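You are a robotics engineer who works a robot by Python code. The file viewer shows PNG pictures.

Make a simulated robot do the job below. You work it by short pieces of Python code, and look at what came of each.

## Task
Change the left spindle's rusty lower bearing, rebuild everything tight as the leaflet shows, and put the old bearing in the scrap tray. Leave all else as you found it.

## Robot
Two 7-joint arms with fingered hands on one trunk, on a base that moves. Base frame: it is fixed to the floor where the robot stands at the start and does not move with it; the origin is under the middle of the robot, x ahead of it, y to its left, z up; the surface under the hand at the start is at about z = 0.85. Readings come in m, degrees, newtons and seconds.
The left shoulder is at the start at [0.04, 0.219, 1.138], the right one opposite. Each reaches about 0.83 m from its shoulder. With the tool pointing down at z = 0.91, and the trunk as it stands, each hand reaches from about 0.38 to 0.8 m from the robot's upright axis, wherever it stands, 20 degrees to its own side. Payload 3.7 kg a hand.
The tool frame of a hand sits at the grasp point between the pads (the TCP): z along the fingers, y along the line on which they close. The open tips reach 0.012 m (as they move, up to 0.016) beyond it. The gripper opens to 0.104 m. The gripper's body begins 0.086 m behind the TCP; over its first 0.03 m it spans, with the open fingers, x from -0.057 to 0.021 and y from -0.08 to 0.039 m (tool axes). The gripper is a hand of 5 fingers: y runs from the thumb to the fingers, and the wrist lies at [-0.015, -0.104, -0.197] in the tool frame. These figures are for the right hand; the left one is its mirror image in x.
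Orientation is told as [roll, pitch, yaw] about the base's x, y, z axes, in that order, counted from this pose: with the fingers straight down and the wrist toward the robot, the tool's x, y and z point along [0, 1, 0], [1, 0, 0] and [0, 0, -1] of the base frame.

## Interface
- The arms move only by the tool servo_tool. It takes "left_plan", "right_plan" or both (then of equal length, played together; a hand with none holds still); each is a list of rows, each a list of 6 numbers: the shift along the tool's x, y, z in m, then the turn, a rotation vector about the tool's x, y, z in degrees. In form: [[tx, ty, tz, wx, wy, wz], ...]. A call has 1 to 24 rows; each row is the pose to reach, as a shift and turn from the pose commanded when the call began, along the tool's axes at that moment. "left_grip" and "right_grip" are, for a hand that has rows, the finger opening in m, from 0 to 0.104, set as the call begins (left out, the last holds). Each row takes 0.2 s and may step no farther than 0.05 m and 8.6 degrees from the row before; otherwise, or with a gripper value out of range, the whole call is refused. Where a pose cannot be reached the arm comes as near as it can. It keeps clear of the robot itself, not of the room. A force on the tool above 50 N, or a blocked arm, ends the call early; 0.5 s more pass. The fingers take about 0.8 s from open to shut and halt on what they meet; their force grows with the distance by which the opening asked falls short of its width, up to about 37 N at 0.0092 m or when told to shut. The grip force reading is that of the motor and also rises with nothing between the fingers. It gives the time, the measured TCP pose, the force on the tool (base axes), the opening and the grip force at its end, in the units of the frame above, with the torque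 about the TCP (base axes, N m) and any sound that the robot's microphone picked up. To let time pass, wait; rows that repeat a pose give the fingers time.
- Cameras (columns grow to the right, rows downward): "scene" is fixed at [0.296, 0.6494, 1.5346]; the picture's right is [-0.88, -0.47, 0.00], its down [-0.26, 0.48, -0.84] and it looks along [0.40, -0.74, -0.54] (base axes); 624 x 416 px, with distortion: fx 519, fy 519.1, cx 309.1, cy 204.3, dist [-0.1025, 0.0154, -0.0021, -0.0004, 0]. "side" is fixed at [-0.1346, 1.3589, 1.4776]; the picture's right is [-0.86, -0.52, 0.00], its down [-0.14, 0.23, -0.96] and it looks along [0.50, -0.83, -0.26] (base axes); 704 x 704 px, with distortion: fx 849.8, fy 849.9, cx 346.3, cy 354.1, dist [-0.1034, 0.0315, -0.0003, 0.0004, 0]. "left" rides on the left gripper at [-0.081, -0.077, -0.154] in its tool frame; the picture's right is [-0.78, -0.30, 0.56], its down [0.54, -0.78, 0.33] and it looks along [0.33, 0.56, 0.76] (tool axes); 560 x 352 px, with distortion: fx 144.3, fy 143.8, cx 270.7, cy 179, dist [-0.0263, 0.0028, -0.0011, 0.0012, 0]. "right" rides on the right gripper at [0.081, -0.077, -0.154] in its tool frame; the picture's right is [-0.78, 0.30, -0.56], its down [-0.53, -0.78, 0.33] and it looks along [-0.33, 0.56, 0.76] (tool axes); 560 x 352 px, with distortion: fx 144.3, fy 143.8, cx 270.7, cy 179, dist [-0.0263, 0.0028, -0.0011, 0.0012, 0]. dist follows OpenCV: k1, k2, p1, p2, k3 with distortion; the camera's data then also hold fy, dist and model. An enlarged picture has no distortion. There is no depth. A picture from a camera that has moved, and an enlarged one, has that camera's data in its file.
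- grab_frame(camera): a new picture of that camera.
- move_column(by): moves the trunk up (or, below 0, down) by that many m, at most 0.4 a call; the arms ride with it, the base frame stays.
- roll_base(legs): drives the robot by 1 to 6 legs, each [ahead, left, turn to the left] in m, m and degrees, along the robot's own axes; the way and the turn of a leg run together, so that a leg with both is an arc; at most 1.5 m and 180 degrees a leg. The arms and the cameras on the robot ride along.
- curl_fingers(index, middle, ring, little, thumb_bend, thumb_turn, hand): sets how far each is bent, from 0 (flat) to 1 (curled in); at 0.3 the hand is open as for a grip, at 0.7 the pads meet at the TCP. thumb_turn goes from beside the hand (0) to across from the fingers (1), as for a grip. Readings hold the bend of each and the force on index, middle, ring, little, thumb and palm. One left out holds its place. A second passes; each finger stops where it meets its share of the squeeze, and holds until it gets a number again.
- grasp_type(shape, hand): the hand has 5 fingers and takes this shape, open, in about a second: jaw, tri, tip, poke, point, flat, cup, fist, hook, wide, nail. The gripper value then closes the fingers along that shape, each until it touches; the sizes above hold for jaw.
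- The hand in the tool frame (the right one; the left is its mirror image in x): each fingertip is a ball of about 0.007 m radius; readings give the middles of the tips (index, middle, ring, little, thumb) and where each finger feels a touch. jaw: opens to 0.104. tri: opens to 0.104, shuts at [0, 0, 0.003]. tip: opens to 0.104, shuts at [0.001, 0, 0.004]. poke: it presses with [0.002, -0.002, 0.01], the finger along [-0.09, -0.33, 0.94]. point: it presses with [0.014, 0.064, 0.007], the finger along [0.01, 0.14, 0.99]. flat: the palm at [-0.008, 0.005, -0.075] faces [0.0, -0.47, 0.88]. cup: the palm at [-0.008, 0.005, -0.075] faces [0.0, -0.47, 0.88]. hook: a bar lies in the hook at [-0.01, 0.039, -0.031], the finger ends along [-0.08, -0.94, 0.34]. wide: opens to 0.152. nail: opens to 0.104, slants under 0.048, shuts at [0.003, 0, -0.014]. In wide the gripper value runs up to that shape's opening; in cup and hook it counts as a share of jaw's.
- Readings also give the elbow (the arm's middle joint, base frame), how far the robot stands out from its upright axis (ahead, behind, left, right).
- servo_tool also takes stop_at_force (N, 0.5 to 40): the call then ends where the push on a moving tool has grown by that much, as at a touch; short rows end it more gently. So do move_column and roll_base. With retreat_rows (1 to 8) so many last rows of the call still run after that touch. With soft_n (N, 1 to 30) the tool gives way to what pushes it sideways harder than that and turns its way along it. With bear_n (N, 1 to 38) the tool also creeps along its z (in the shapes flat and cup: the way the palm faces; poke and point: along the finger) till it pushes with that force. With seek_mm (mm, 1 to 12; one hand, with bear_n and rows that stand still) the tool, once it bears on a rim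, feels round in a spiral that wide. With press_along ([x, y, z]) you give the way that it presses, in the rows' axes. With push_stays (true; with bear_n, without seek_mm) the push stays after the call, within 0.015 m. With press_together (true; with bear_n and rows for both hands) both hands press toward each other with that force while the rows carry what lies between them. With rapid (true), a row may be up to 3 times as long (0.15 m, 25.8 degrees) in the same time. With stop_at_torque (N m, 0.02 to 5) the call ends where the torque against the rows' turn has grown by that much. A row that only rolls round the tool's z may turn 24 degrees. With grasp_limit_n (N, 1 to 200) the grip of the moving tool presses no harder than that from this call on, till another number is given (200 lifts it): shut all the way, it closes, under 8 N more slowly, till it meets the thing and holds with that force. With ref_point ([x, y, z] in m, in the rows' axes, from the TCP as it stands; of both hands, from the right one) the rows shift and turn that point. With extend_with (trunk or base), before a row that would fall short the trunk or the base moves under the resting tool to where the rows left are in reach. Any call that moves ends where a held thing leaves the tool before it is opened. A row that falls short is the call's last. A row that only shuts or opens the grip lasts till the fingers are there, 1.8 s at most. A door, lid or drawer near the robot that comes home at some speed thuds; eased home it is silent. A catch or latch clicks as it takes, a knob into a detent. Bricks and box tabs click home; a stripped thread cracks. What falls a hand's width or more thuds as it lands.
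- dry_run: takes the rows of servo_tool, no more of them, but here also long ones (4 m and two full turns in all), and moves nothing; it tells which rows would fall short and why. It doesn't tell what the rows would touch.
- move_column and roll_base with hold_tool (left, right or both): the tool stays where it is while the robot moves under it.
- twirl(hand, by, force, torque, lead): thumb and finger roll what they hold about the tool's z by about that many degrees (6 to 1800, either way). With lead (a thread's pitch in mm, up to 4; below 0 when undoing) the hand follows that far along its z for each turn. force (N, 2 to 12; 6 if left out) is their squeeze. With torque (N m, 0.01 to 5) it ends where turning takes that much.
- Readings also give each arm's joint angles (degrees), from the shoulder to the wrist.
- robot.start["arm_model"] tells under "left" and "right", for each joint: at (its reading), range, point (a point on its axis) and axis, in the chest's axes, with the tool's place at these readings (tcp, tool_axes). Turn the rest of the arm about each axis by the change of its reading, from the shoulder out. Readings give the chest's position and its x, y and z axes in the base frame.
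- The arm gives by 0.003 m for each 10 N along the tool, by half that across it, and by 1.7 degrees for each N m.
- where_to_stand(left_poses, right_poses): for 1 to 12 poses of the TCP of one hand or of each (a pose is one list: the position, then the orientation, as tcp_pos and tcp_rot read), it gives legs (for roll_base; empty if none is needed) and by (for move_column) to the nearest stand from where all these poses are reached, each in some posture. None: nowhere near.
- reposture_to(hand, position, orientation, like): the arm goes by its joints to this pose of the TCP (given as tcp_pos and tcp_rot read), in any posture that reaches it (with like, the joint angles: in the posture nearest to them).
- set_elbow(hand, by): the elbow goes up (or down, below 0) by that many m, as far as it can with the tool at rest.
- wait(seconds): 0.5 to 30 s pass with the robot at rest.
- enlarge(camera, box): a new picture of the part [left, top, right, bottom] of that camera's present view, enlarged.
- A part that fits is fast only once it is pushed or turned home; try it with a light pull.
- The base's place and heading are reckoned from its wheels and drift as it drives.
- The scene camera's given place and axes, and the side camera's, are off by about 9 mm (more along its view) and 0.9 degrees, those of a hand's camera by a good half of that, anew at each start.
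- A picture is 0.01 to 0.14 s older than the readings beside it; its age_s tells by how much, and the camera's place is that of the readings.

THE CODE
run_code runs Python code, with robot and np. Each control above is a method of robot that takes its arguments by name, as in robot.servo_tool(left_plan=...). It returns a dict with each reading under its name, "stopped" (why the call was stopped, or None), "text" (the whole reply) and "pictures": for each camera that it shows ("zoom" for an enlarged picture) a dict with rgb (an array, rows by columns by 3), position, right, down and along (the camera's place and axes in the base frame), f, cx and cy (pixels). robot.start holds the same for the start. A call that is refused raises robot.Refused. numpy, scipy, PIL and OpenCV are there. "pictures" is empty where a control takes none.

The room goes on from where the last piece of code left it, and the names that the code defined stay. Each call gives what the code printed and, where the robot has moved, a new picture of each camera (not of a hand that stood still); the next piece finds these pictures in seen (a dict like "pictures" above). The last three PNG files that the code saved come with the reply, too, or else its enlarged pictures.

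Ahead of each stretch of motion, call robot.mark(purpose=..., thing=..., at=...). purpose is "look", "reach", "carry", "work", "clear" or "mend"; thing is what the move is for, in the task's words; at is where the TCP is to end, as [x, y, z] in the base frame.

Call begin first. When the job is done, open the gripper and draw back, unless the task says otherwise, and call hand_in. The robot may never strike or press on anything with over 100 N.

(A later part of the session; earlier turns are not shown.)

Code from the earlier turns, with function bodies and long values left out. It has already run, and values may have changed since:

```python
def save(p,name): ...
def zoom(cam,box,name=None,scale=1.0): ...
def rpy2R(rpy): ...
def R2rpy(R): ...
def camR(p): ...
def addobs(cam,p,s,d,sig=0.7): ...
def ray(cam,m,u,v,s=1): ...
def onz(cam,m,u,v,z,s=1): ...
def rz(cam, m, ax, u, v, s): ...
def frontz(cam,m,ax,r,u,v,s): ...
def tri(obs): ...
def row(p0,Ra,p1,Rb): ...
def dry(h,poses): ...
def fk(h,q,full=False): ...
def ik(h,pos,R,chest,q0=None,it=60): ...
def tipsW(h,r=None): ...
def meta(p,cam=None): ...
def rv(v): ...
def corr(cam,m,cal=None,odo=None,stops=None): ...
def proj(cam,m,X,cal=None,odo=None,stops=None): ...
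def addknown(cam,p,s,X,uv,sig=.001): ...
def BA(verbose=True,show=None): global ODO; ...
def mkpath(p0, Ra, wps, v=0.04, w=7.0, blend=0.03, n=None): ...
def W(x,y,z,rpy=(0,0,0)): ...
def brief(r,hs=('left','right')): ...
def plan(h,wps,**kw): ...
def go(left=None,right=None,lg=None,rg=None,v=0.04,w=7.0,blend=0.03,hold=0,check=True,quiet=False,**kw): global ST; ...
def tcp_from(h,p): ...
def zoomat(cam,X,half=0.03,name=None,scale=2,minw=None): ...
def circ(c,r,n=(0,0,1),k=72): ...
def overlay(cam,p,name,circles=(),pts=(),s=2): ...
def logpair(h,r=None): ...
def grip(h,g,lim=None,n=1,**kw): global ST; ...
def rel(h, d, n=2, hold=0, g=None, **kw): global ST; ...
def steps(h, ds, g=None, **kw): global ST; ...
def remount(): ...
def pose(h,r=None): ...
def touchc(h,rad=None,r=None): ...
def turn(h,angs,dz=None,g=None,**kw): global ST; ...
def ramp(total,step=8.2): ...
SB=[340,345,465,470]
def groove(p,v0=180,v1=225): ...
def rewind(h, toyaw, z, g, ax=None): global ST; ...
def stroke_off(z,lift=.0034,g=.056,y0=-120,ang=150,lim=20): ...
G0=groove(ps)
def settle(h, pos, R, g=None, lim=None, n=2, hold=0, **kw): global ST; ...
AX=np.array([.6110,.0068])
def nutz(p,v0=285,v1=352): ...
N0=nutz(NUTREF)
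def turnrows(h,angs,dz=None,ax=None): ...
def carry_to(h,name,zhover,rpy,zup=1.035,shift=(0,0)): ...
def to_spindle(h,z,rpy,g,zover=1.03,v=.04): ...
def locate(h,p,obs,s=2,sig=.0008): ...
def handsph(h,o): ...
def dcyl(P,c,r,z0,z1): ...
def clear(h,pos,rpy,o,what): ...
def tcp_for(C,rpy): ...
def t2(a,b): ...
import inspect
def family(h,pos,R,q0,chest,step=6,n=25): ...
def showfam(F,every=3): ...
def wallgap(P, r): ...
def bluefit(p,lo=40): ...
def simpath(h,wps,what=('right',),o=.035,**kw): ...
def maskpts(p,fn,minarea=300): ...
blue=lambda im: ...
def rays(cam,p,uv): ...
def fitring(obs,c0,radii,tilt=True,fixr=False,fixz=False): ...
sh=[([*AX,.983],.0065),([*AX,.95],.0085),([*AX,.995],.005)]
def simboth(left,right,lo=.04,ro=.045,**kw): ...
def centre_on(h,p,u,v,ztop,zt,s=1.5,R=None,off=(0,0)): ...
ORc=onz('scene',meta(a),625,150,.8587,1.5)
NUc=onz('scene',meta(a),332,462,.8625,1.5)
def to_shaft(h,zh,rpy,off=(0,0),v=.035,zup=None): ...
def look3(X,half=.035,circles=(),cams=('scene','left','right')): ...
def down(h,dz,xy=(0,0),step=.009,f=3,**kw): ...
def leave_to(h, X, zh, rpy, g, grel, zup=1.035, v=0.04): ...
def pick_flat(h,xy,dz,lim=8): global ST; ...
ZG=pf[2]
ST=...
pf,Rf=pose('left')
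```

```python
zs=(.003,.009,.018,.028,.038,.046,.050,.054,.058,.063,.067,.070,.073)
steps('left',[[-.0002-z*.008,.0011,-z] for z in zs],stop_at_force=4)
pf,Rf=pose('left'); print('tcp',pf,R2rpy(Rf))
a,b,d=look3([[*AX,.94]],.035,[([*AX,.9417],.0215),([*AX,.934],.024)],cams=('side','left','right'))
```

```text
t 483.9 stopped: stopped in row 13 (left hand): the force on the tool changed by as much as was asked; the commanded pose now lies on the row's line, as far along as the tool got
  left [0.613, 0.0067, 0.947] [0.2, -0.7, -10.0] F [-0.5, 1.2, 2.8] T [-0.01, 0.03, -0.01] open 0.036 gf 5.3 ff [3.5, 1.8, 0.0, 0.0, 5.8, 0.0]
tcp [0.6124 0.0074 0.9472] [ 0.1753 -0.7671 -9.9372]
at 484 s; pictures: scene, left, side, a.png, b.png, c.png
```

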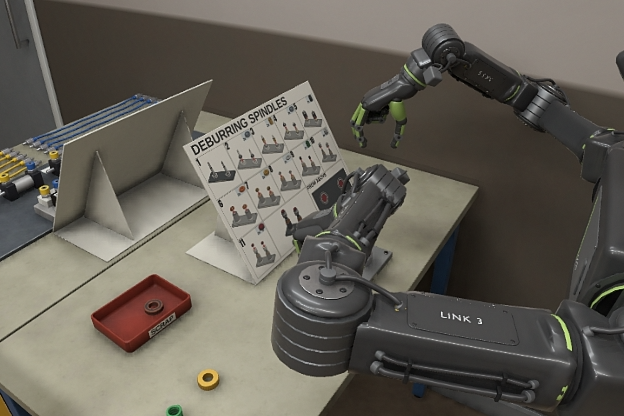

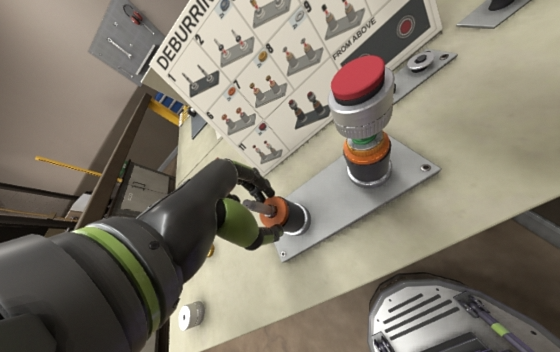

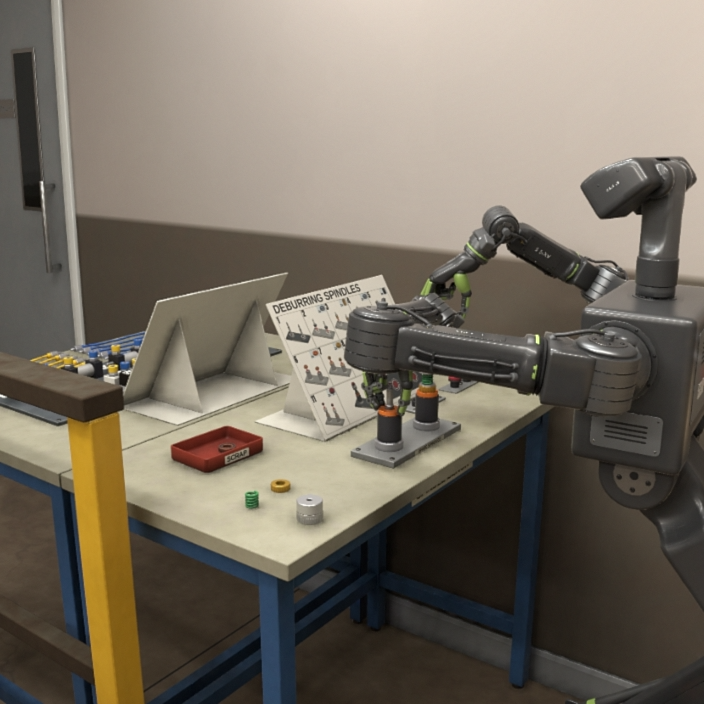

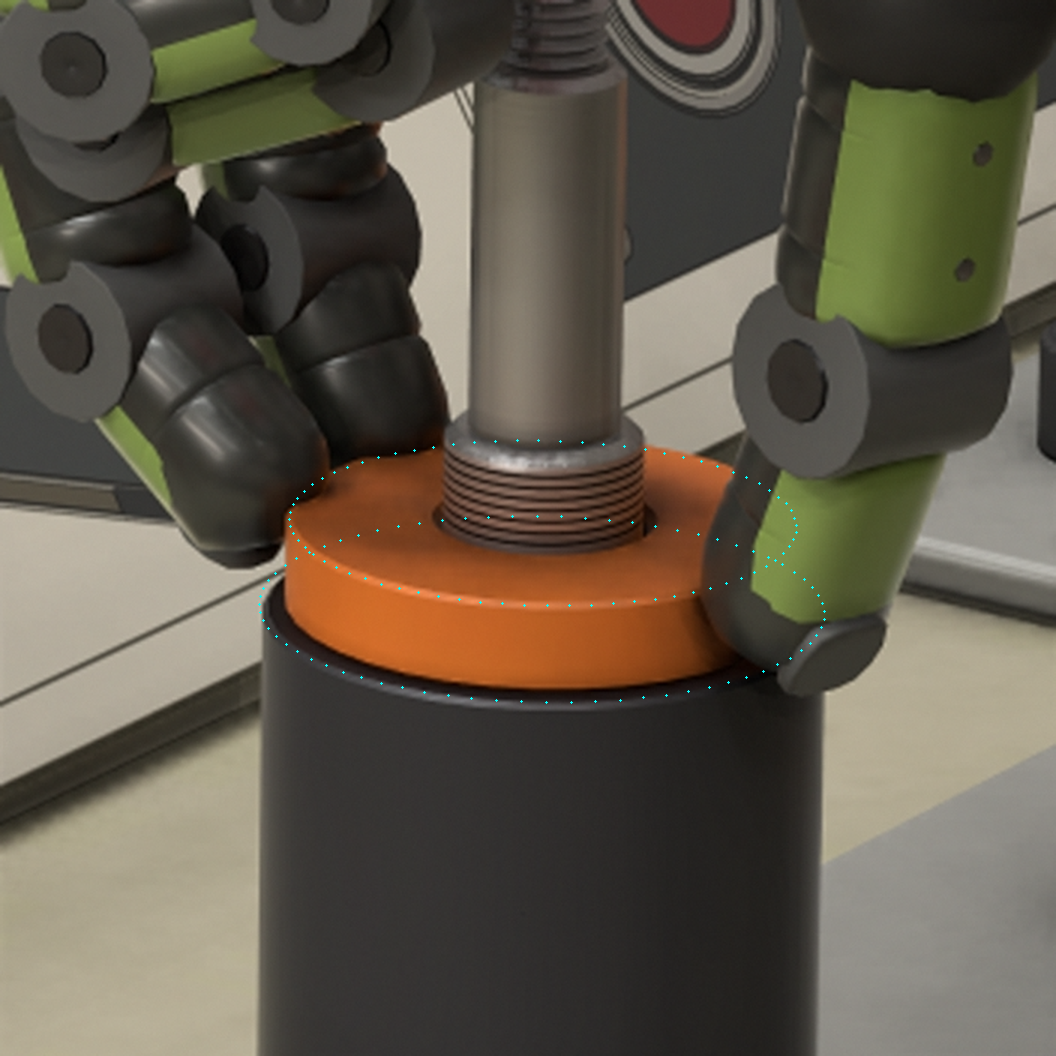

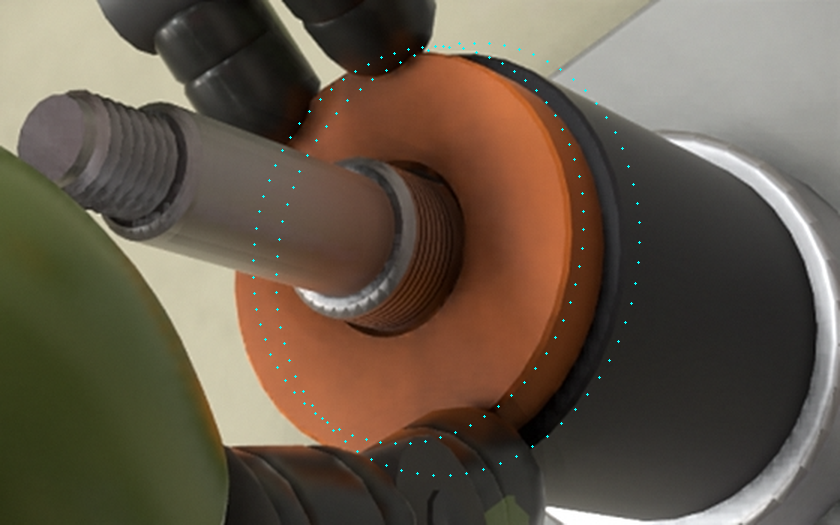

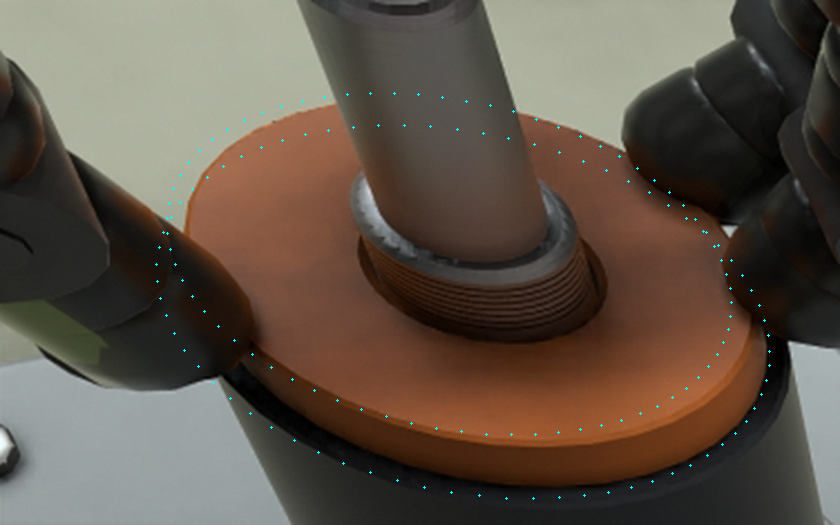

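```python
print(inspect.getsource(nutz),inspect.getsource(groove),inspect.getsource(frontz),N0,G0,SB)
robot.mark(purpose='clear',thing='orange ring',at=[AX[0],AX[1],1.035])
grip('left',.054,n=1)
robot.mark(purpose='reach',thing='nut',at=[float(NUc[0]),float(NUc[1]),.862])
leave_to('left',NUc+[.0005,0,0],.873,(0,-.7,-5),.047,None)
pf,Rf=pose('left'); print('tcp',pf,R2rpy(Rf))
b=zoomat('left',[NUc],.035,None); overlay('left',b,'b.png',circles=[([pf[0],pf[1],.8625],.017)],s=1.5)
a=zoomat('side',[NUc],.04,None); overlay('side',a,'a.png',circles=[([pf[0],pf[1],.8625],.017)],s=1)
```

```text
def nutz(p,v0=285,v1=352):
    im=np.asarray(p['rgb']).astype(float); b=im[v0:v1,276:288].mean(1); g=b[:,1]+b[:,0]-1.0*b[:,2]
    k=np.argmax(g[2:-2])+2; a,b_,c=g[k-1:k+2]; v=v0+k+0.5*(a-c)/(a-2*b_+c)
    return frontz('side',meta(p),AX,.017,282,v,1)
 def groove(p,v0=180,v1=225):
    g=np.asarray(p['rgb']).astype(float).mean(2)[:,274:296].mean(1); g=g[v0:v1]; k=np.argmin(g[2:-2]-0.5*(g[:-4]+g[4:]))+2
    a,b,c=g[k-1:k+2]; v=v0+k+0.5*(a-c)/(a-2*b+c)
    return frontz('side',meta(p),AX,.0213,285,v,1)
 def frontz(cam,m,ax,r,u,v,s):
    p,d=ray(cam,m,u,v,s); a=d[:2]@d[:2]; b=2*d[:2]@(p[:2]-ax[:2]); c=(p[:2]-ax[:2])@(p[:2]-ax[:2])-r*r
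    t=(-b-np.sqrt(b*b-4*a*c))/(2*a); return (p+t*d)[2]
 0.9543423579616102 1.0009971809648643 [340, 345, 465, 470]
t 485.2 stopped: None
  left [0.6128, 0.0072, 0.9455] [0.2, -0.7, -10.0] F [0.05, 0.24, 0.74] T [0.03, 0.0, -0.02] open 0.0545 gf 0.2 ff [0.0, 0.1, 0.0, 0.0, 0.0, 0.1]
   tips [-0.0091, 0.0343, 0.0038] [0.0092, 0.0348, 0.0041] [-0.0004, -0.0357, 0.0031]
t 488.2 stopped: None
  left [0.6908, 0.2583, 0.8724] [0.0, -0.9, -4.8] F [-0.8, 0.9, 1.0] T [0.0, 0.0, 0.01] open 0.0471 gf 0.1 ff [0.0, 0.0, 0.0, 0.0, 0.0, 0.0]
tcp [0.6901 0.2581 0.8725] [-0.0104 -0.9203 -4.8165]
at 488 s; pictures: scene, left, side, b.png, a.png
```

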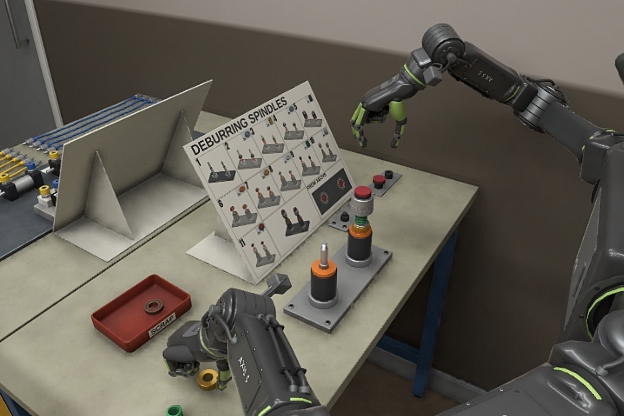

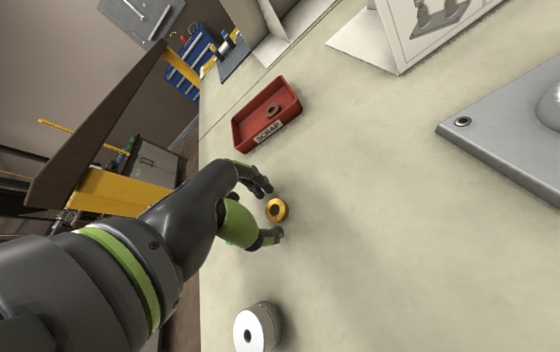

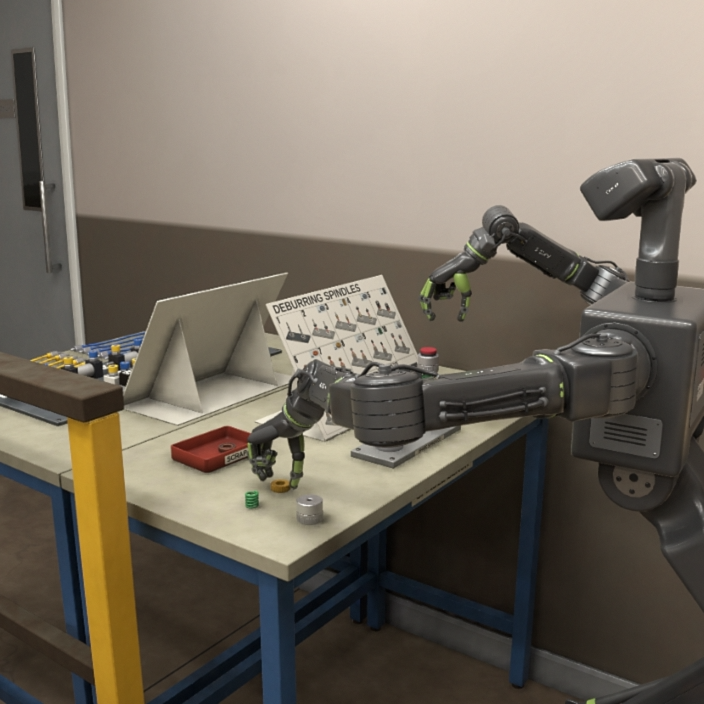

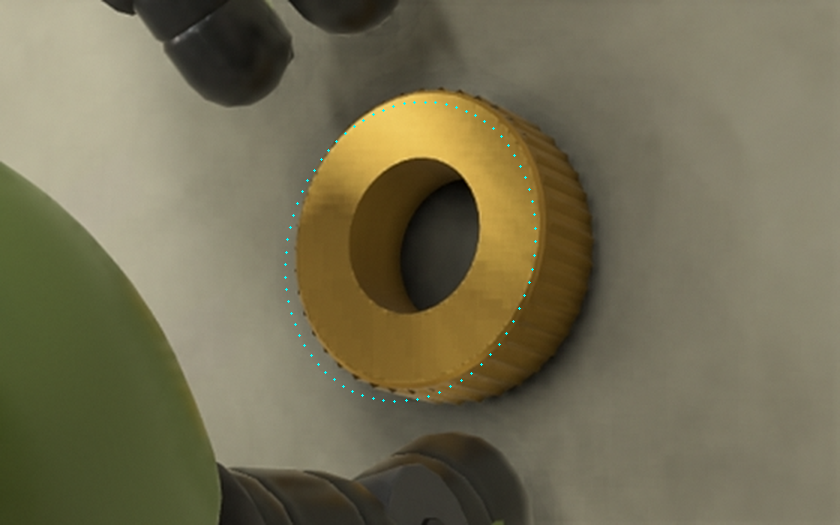

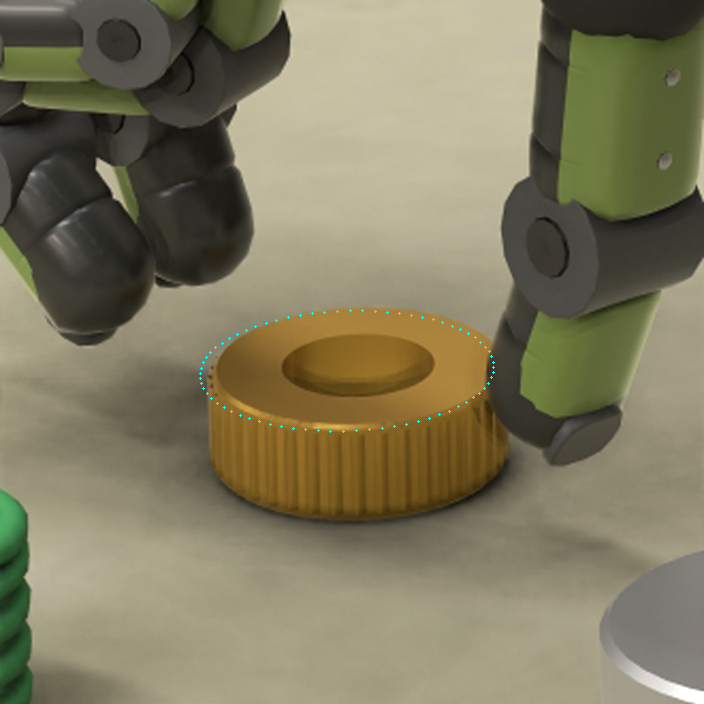

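```python
pick_flat('left',(.0009,-.0018),-.0102,lim=9)
pf,Rf=pose('left'); print('tcp',pf,R2rpy(Rf)); ZG=pf[2]; PIT=R2rpy(Rf)[1]
T=ST['left_touch']; assert T[0] and T[1] and T[4]
robot.mark(purpose='carry',thing='nut',at=[AX[0],AX[1],.958])
to_shaft('left',1.012,(0,PIT,35),off=(.0012,.0012),v=.033,zup=.94)
pf,Rf=pose('left'); print('tcp',pf,R2rpy(Rf)); touchc('left')
a,b,d=look3([[*AX,1.0]],.03,sh+[([*AX,pf[2]],.017),([*AX,pf[2]-.0115],.017)],cams=('side','left','right'))
```

```text
t 489.8 stopped: stopped in row 5 (left hand): the force on the tool changed by as much as was asked; the commanded pose now lies on the row's line, as far along as the tool got
  left [0.6923, 0.2559, 0.8623] [0.0, -0.8, -4.8] F [0.8, -0.3, 1.6] T [-0.01, 0.02, 0.0] open 0.047 gf 0.1 ff [0.1, 0.0, 0.0, 0.1, 0.7, 0.0]
t 492.0 stopped: None
  left [0.6918, 0.2558, 0.8623] [0.0, -0.8, -4.8] F [-0.64, 0.08, 3.76] T [-0.01, 0.07, -0.01] open 0.0267 gf 9.4 ff [5.4, 3.5, 0.0, 0.1, 11.1, 0.1]
[[-0.0076, 0.0141, 0.0032], [0.0073, 0.0136, 0.0031], None, None, [-0.0012, -0.0199, 0.005]] [[-0.0087, 0.0183, 0.0045], [0.0084, 0.0191, 0.0032], [0.0251, -0.0076, -0.0621], [0.036, -0.0072, -0.068], [0.0001, -0.0237, 0.0031]]
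tcp [0.6916 0.2556 0.8624] [-0.0556 -0.7839 -4.7873]
t 495.0 stopped: None
  left [0.6117, 0.0071, 1.012] [-0.2, -0.9, 34.5] F [0.3, 0.1, -1.4] T [0.01, 0.03, -0.01] open 0.0266 gf 9.0 ff [5.6, 2.7, 0.0, 0.0, 8.4, 0.0]
tcp [0.6118 0.0071 1.0121] [-0.2285 -0.8882 34.6179]
   touch centre [ 0.1 -1.4 16.8] z [4.6 2.8 3.5]
at 495 s; pictures: scene, left, side, a.png, b.png, c.png
```

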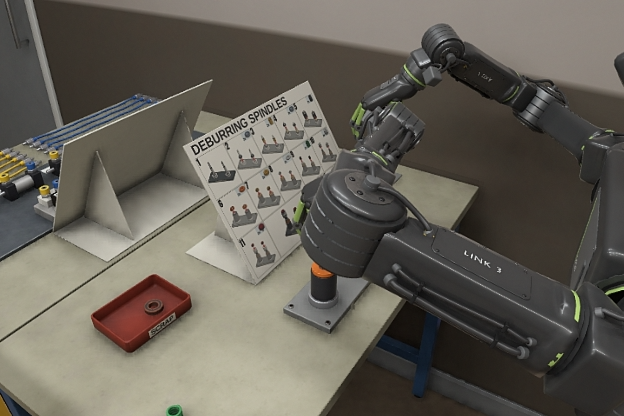

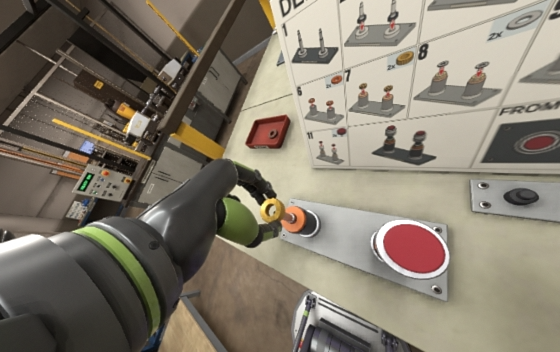

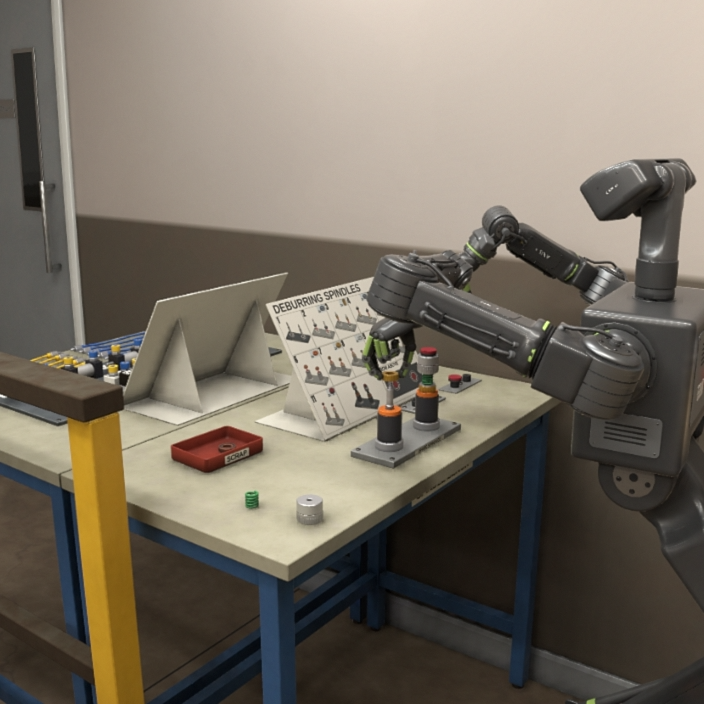

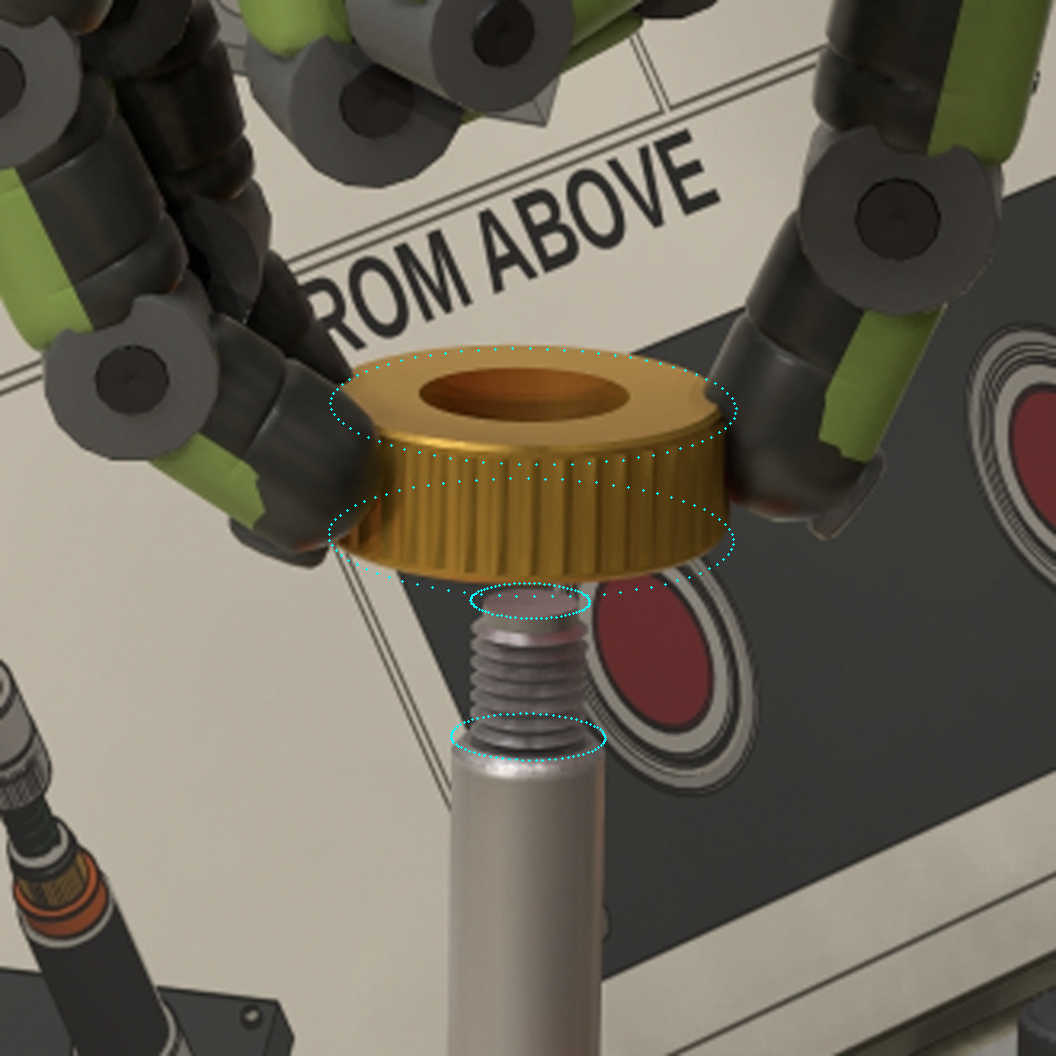

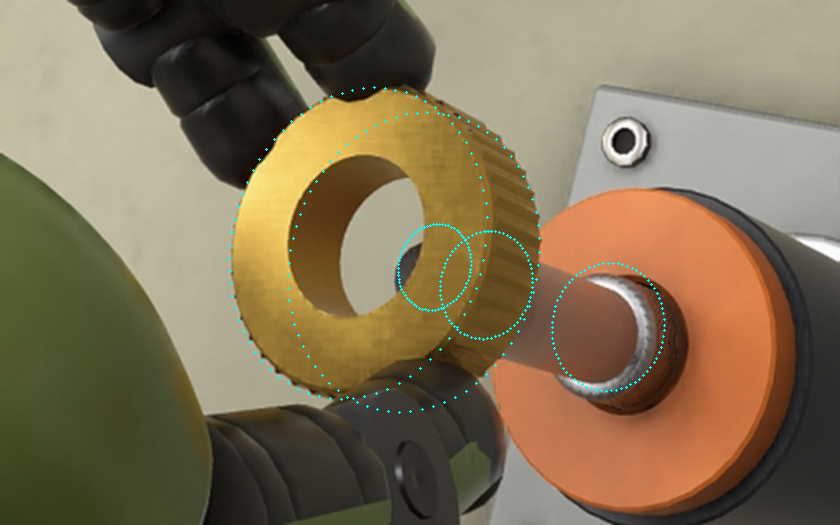

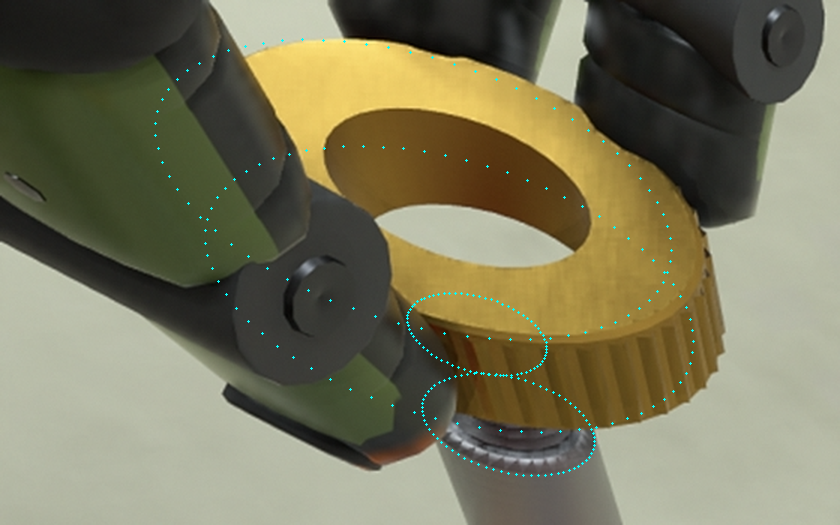

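```python
zs=(.003,.009,.018,.028,.038,.044,.047)
steps('left',[[-.0014-z*.006,.0009,-z] for z in zs],stop_at_force=3)
pf,Rf=pose('left'); print('tcp',pf,R2rpy(Rf))
a,b,d=look3([[*AX,.96]],.03,[([*AX,.983],.0065),([*AX,.9417],.0215),([*AX,pf[2]+.0005],.017)],cams=('side','left','right'))
```

```text
t 497.5 stopped: None
  left [0.6107, 0.0085, 0.9655] [-0.2, -0.9, 34.5] F [-0.1, 0.2, -1.0] T [0.0, -0.03, -0.01] open 0.0259 gf 8.8 ff [5.6, 3.1, 0.0, 0.0, 8.5, 0.1]
tcp [0.6103 0.0088 0.9653] [-0.198  -0.9358 34.5889]
at 498 s; pictures: scene, left, side, a.png, b.png, c.png
```

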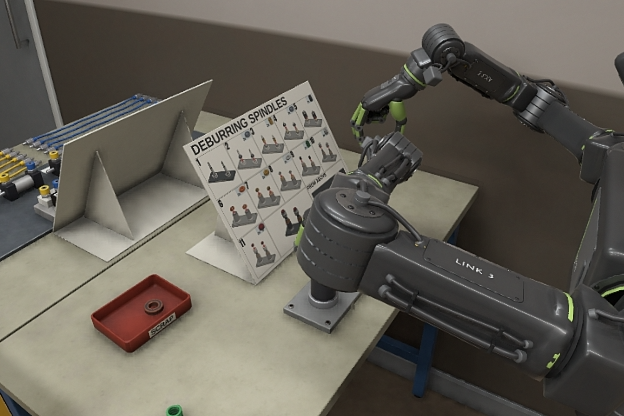

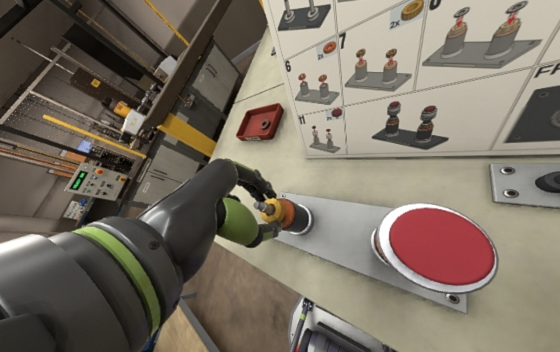

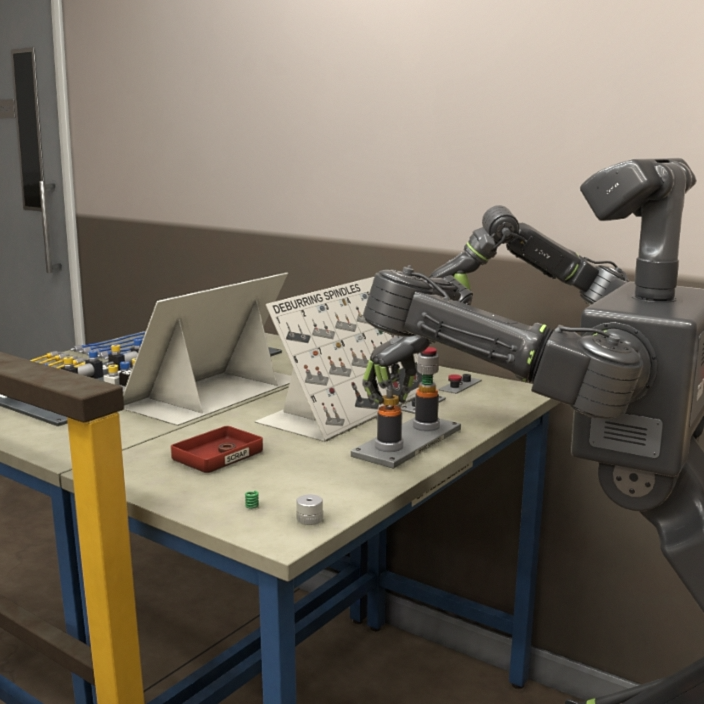

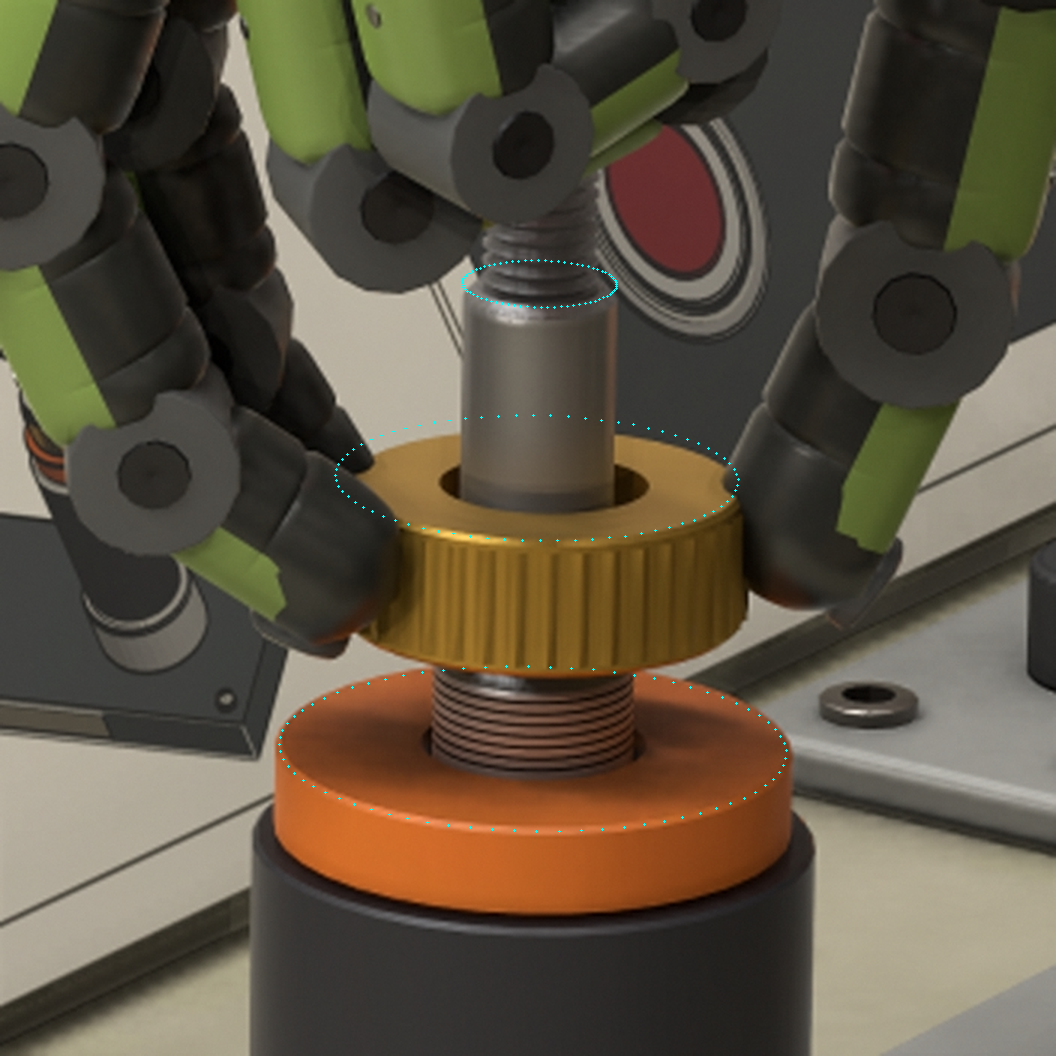

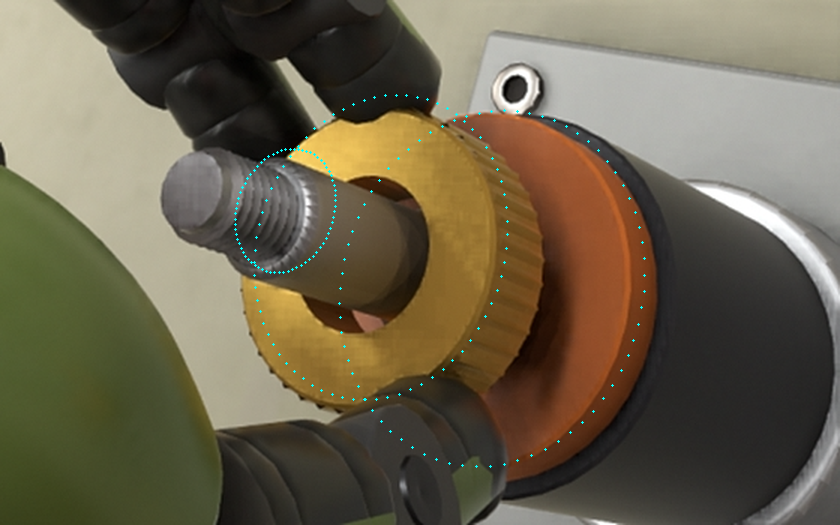

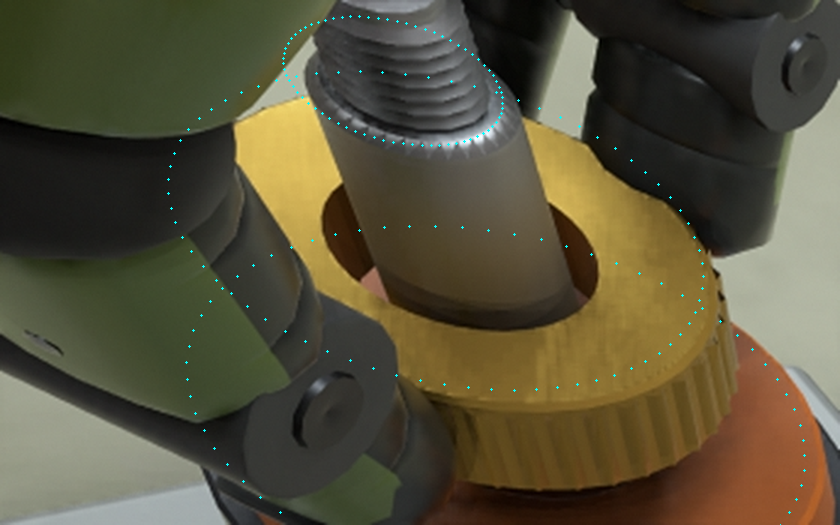

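```python
steps('left',[[.0006,.0001,-z] for z in(.001,.003,.005,.007,.009,.011)],stop_at_force=3.5)
pf,Rf=pose('left'); print('tcp',pf,R2rpy(Rf)); touchc('left')
p=zoom('side',SB,'a.png',1.5); print('nut rise',round((nutz(p)-N0)*1000,2))
d=zoomat('right',[[*AX,.955]],.03,'c.png',1.5)
```

```text
t 499.3 stopped: stopped in row 6 (left hand): the force on the tool changed by as much as was asked; the commanded pose now lies on the row's line, as far along as the tool got
  left [0.6102, 0.008, 0.959] [-0.1, -0.7, 35.1] F [-1.8, -0.3, 0.5] T [0.02, -0.02, -0.02] open 0.0266 gf 9.2 ff [5.2, 3.0, 0.0, 0.1, 9.0, 0.0]
tcp [0.6101 0.0082 0.959 ] [-0.0863 -0.7788 35.1597]
   touch centre [-2.1 -0.6 16.9] z [4.4 2.8 2.5]
nut rise 3.27
at 499 s; pictures: scene, left, side, a.png, c.png
```

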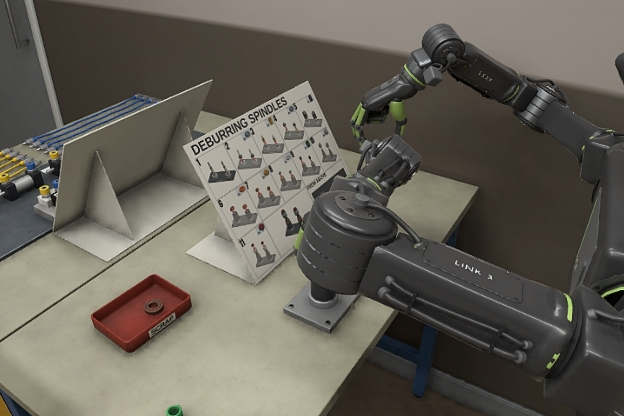

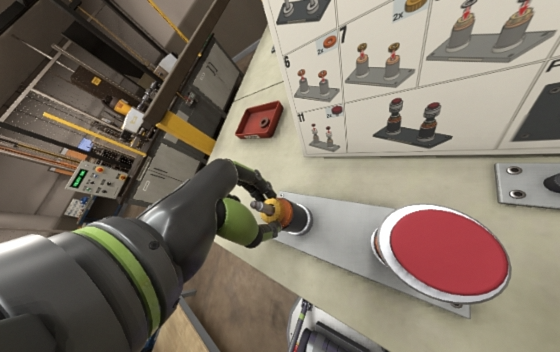

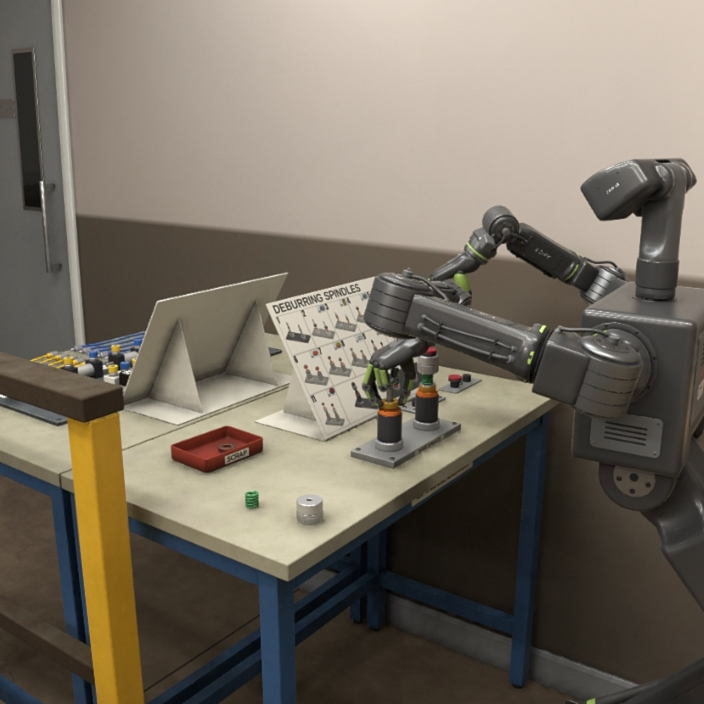

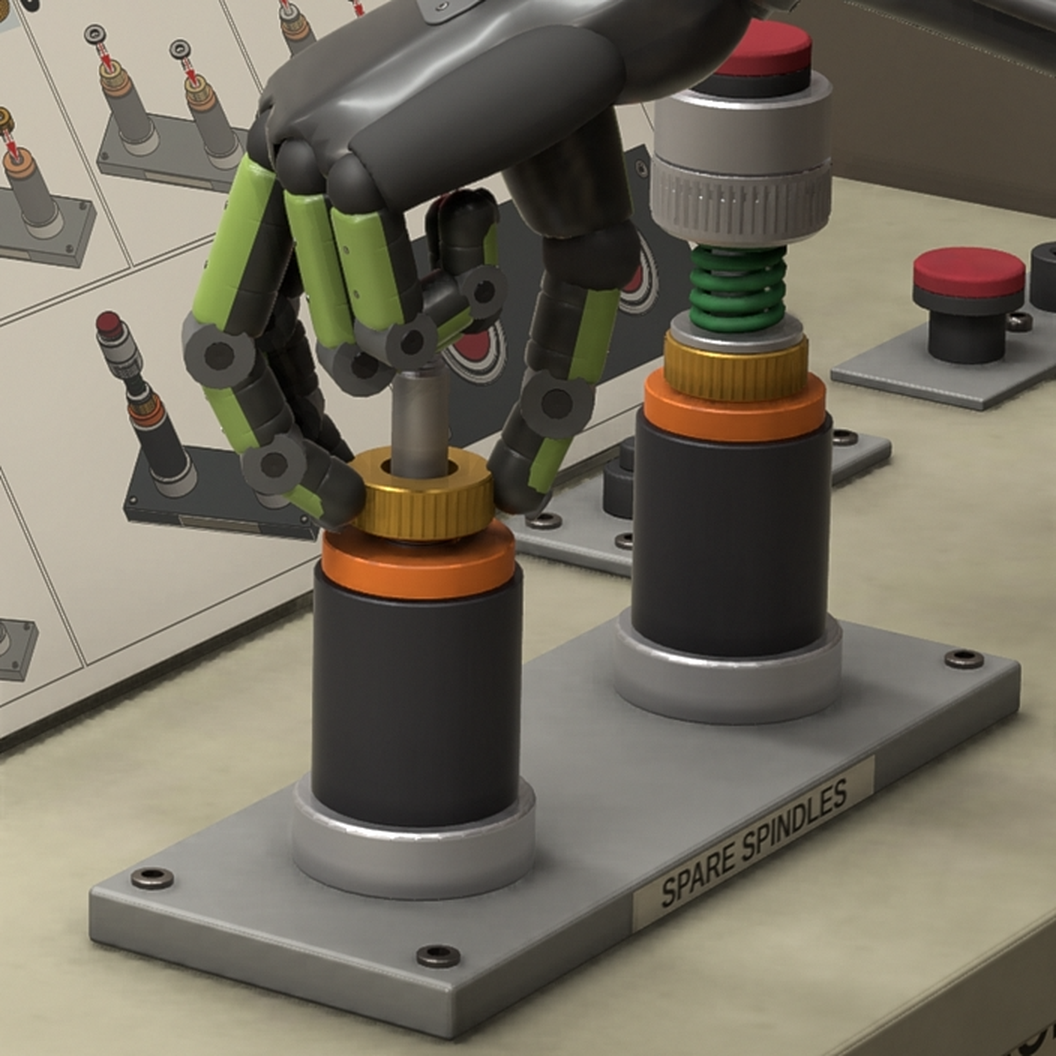

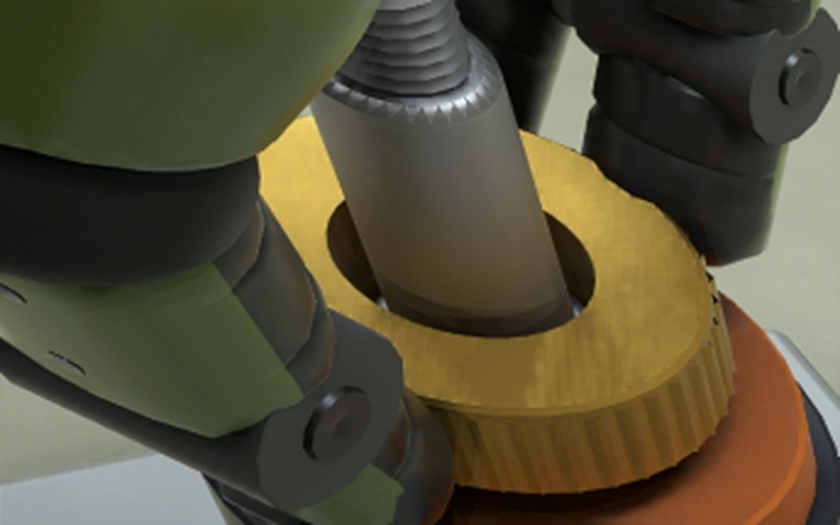

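```python
robot.mark(purpose='work',thing='nut',at=[AX[0],AX[1],.9545])
an=ramp(-165)
turn('left',an,bear_n=2.5,stop_at_torque=.25); touchc('left'); print(ST['left_joint angles'])
pf,Rf=pose('left'); print('tcp',pf,R2rpy(Rf))
a=zoomat('side',[[*AX,.95]],.03,'a.png',1); d=zoomat('right',[[*AX,.955]],.03,'c.png',1.5); b=zoomat('left',[[*AX,.955]],.03,'b.png',1.5)
```

```text
t 504.1 stopped: None
  left [0.6119, 0.0063, 0.9568] [0.0, -1.3, -130.1] F [0.0, -3.4, 1.8] T [-0.02, 0.04, 0.05] open 0.0265 gf 9.6 ff [6.7, 3.8, 0.0, 0.0, 8.0, 0.0]
   touch centre [-1.1 -0.5 17. ] z [4.2 3.7 2.7]
[86.7, 13.2, -78.7, 59.0, 120.0, -92.7, -81.9]
tcp [0.6114 0.0073 0.9581] [   0.0466   -1.3    -130.0926]
at 504 s; pictures: scene, left, side, a.png, c.png, b.png
```

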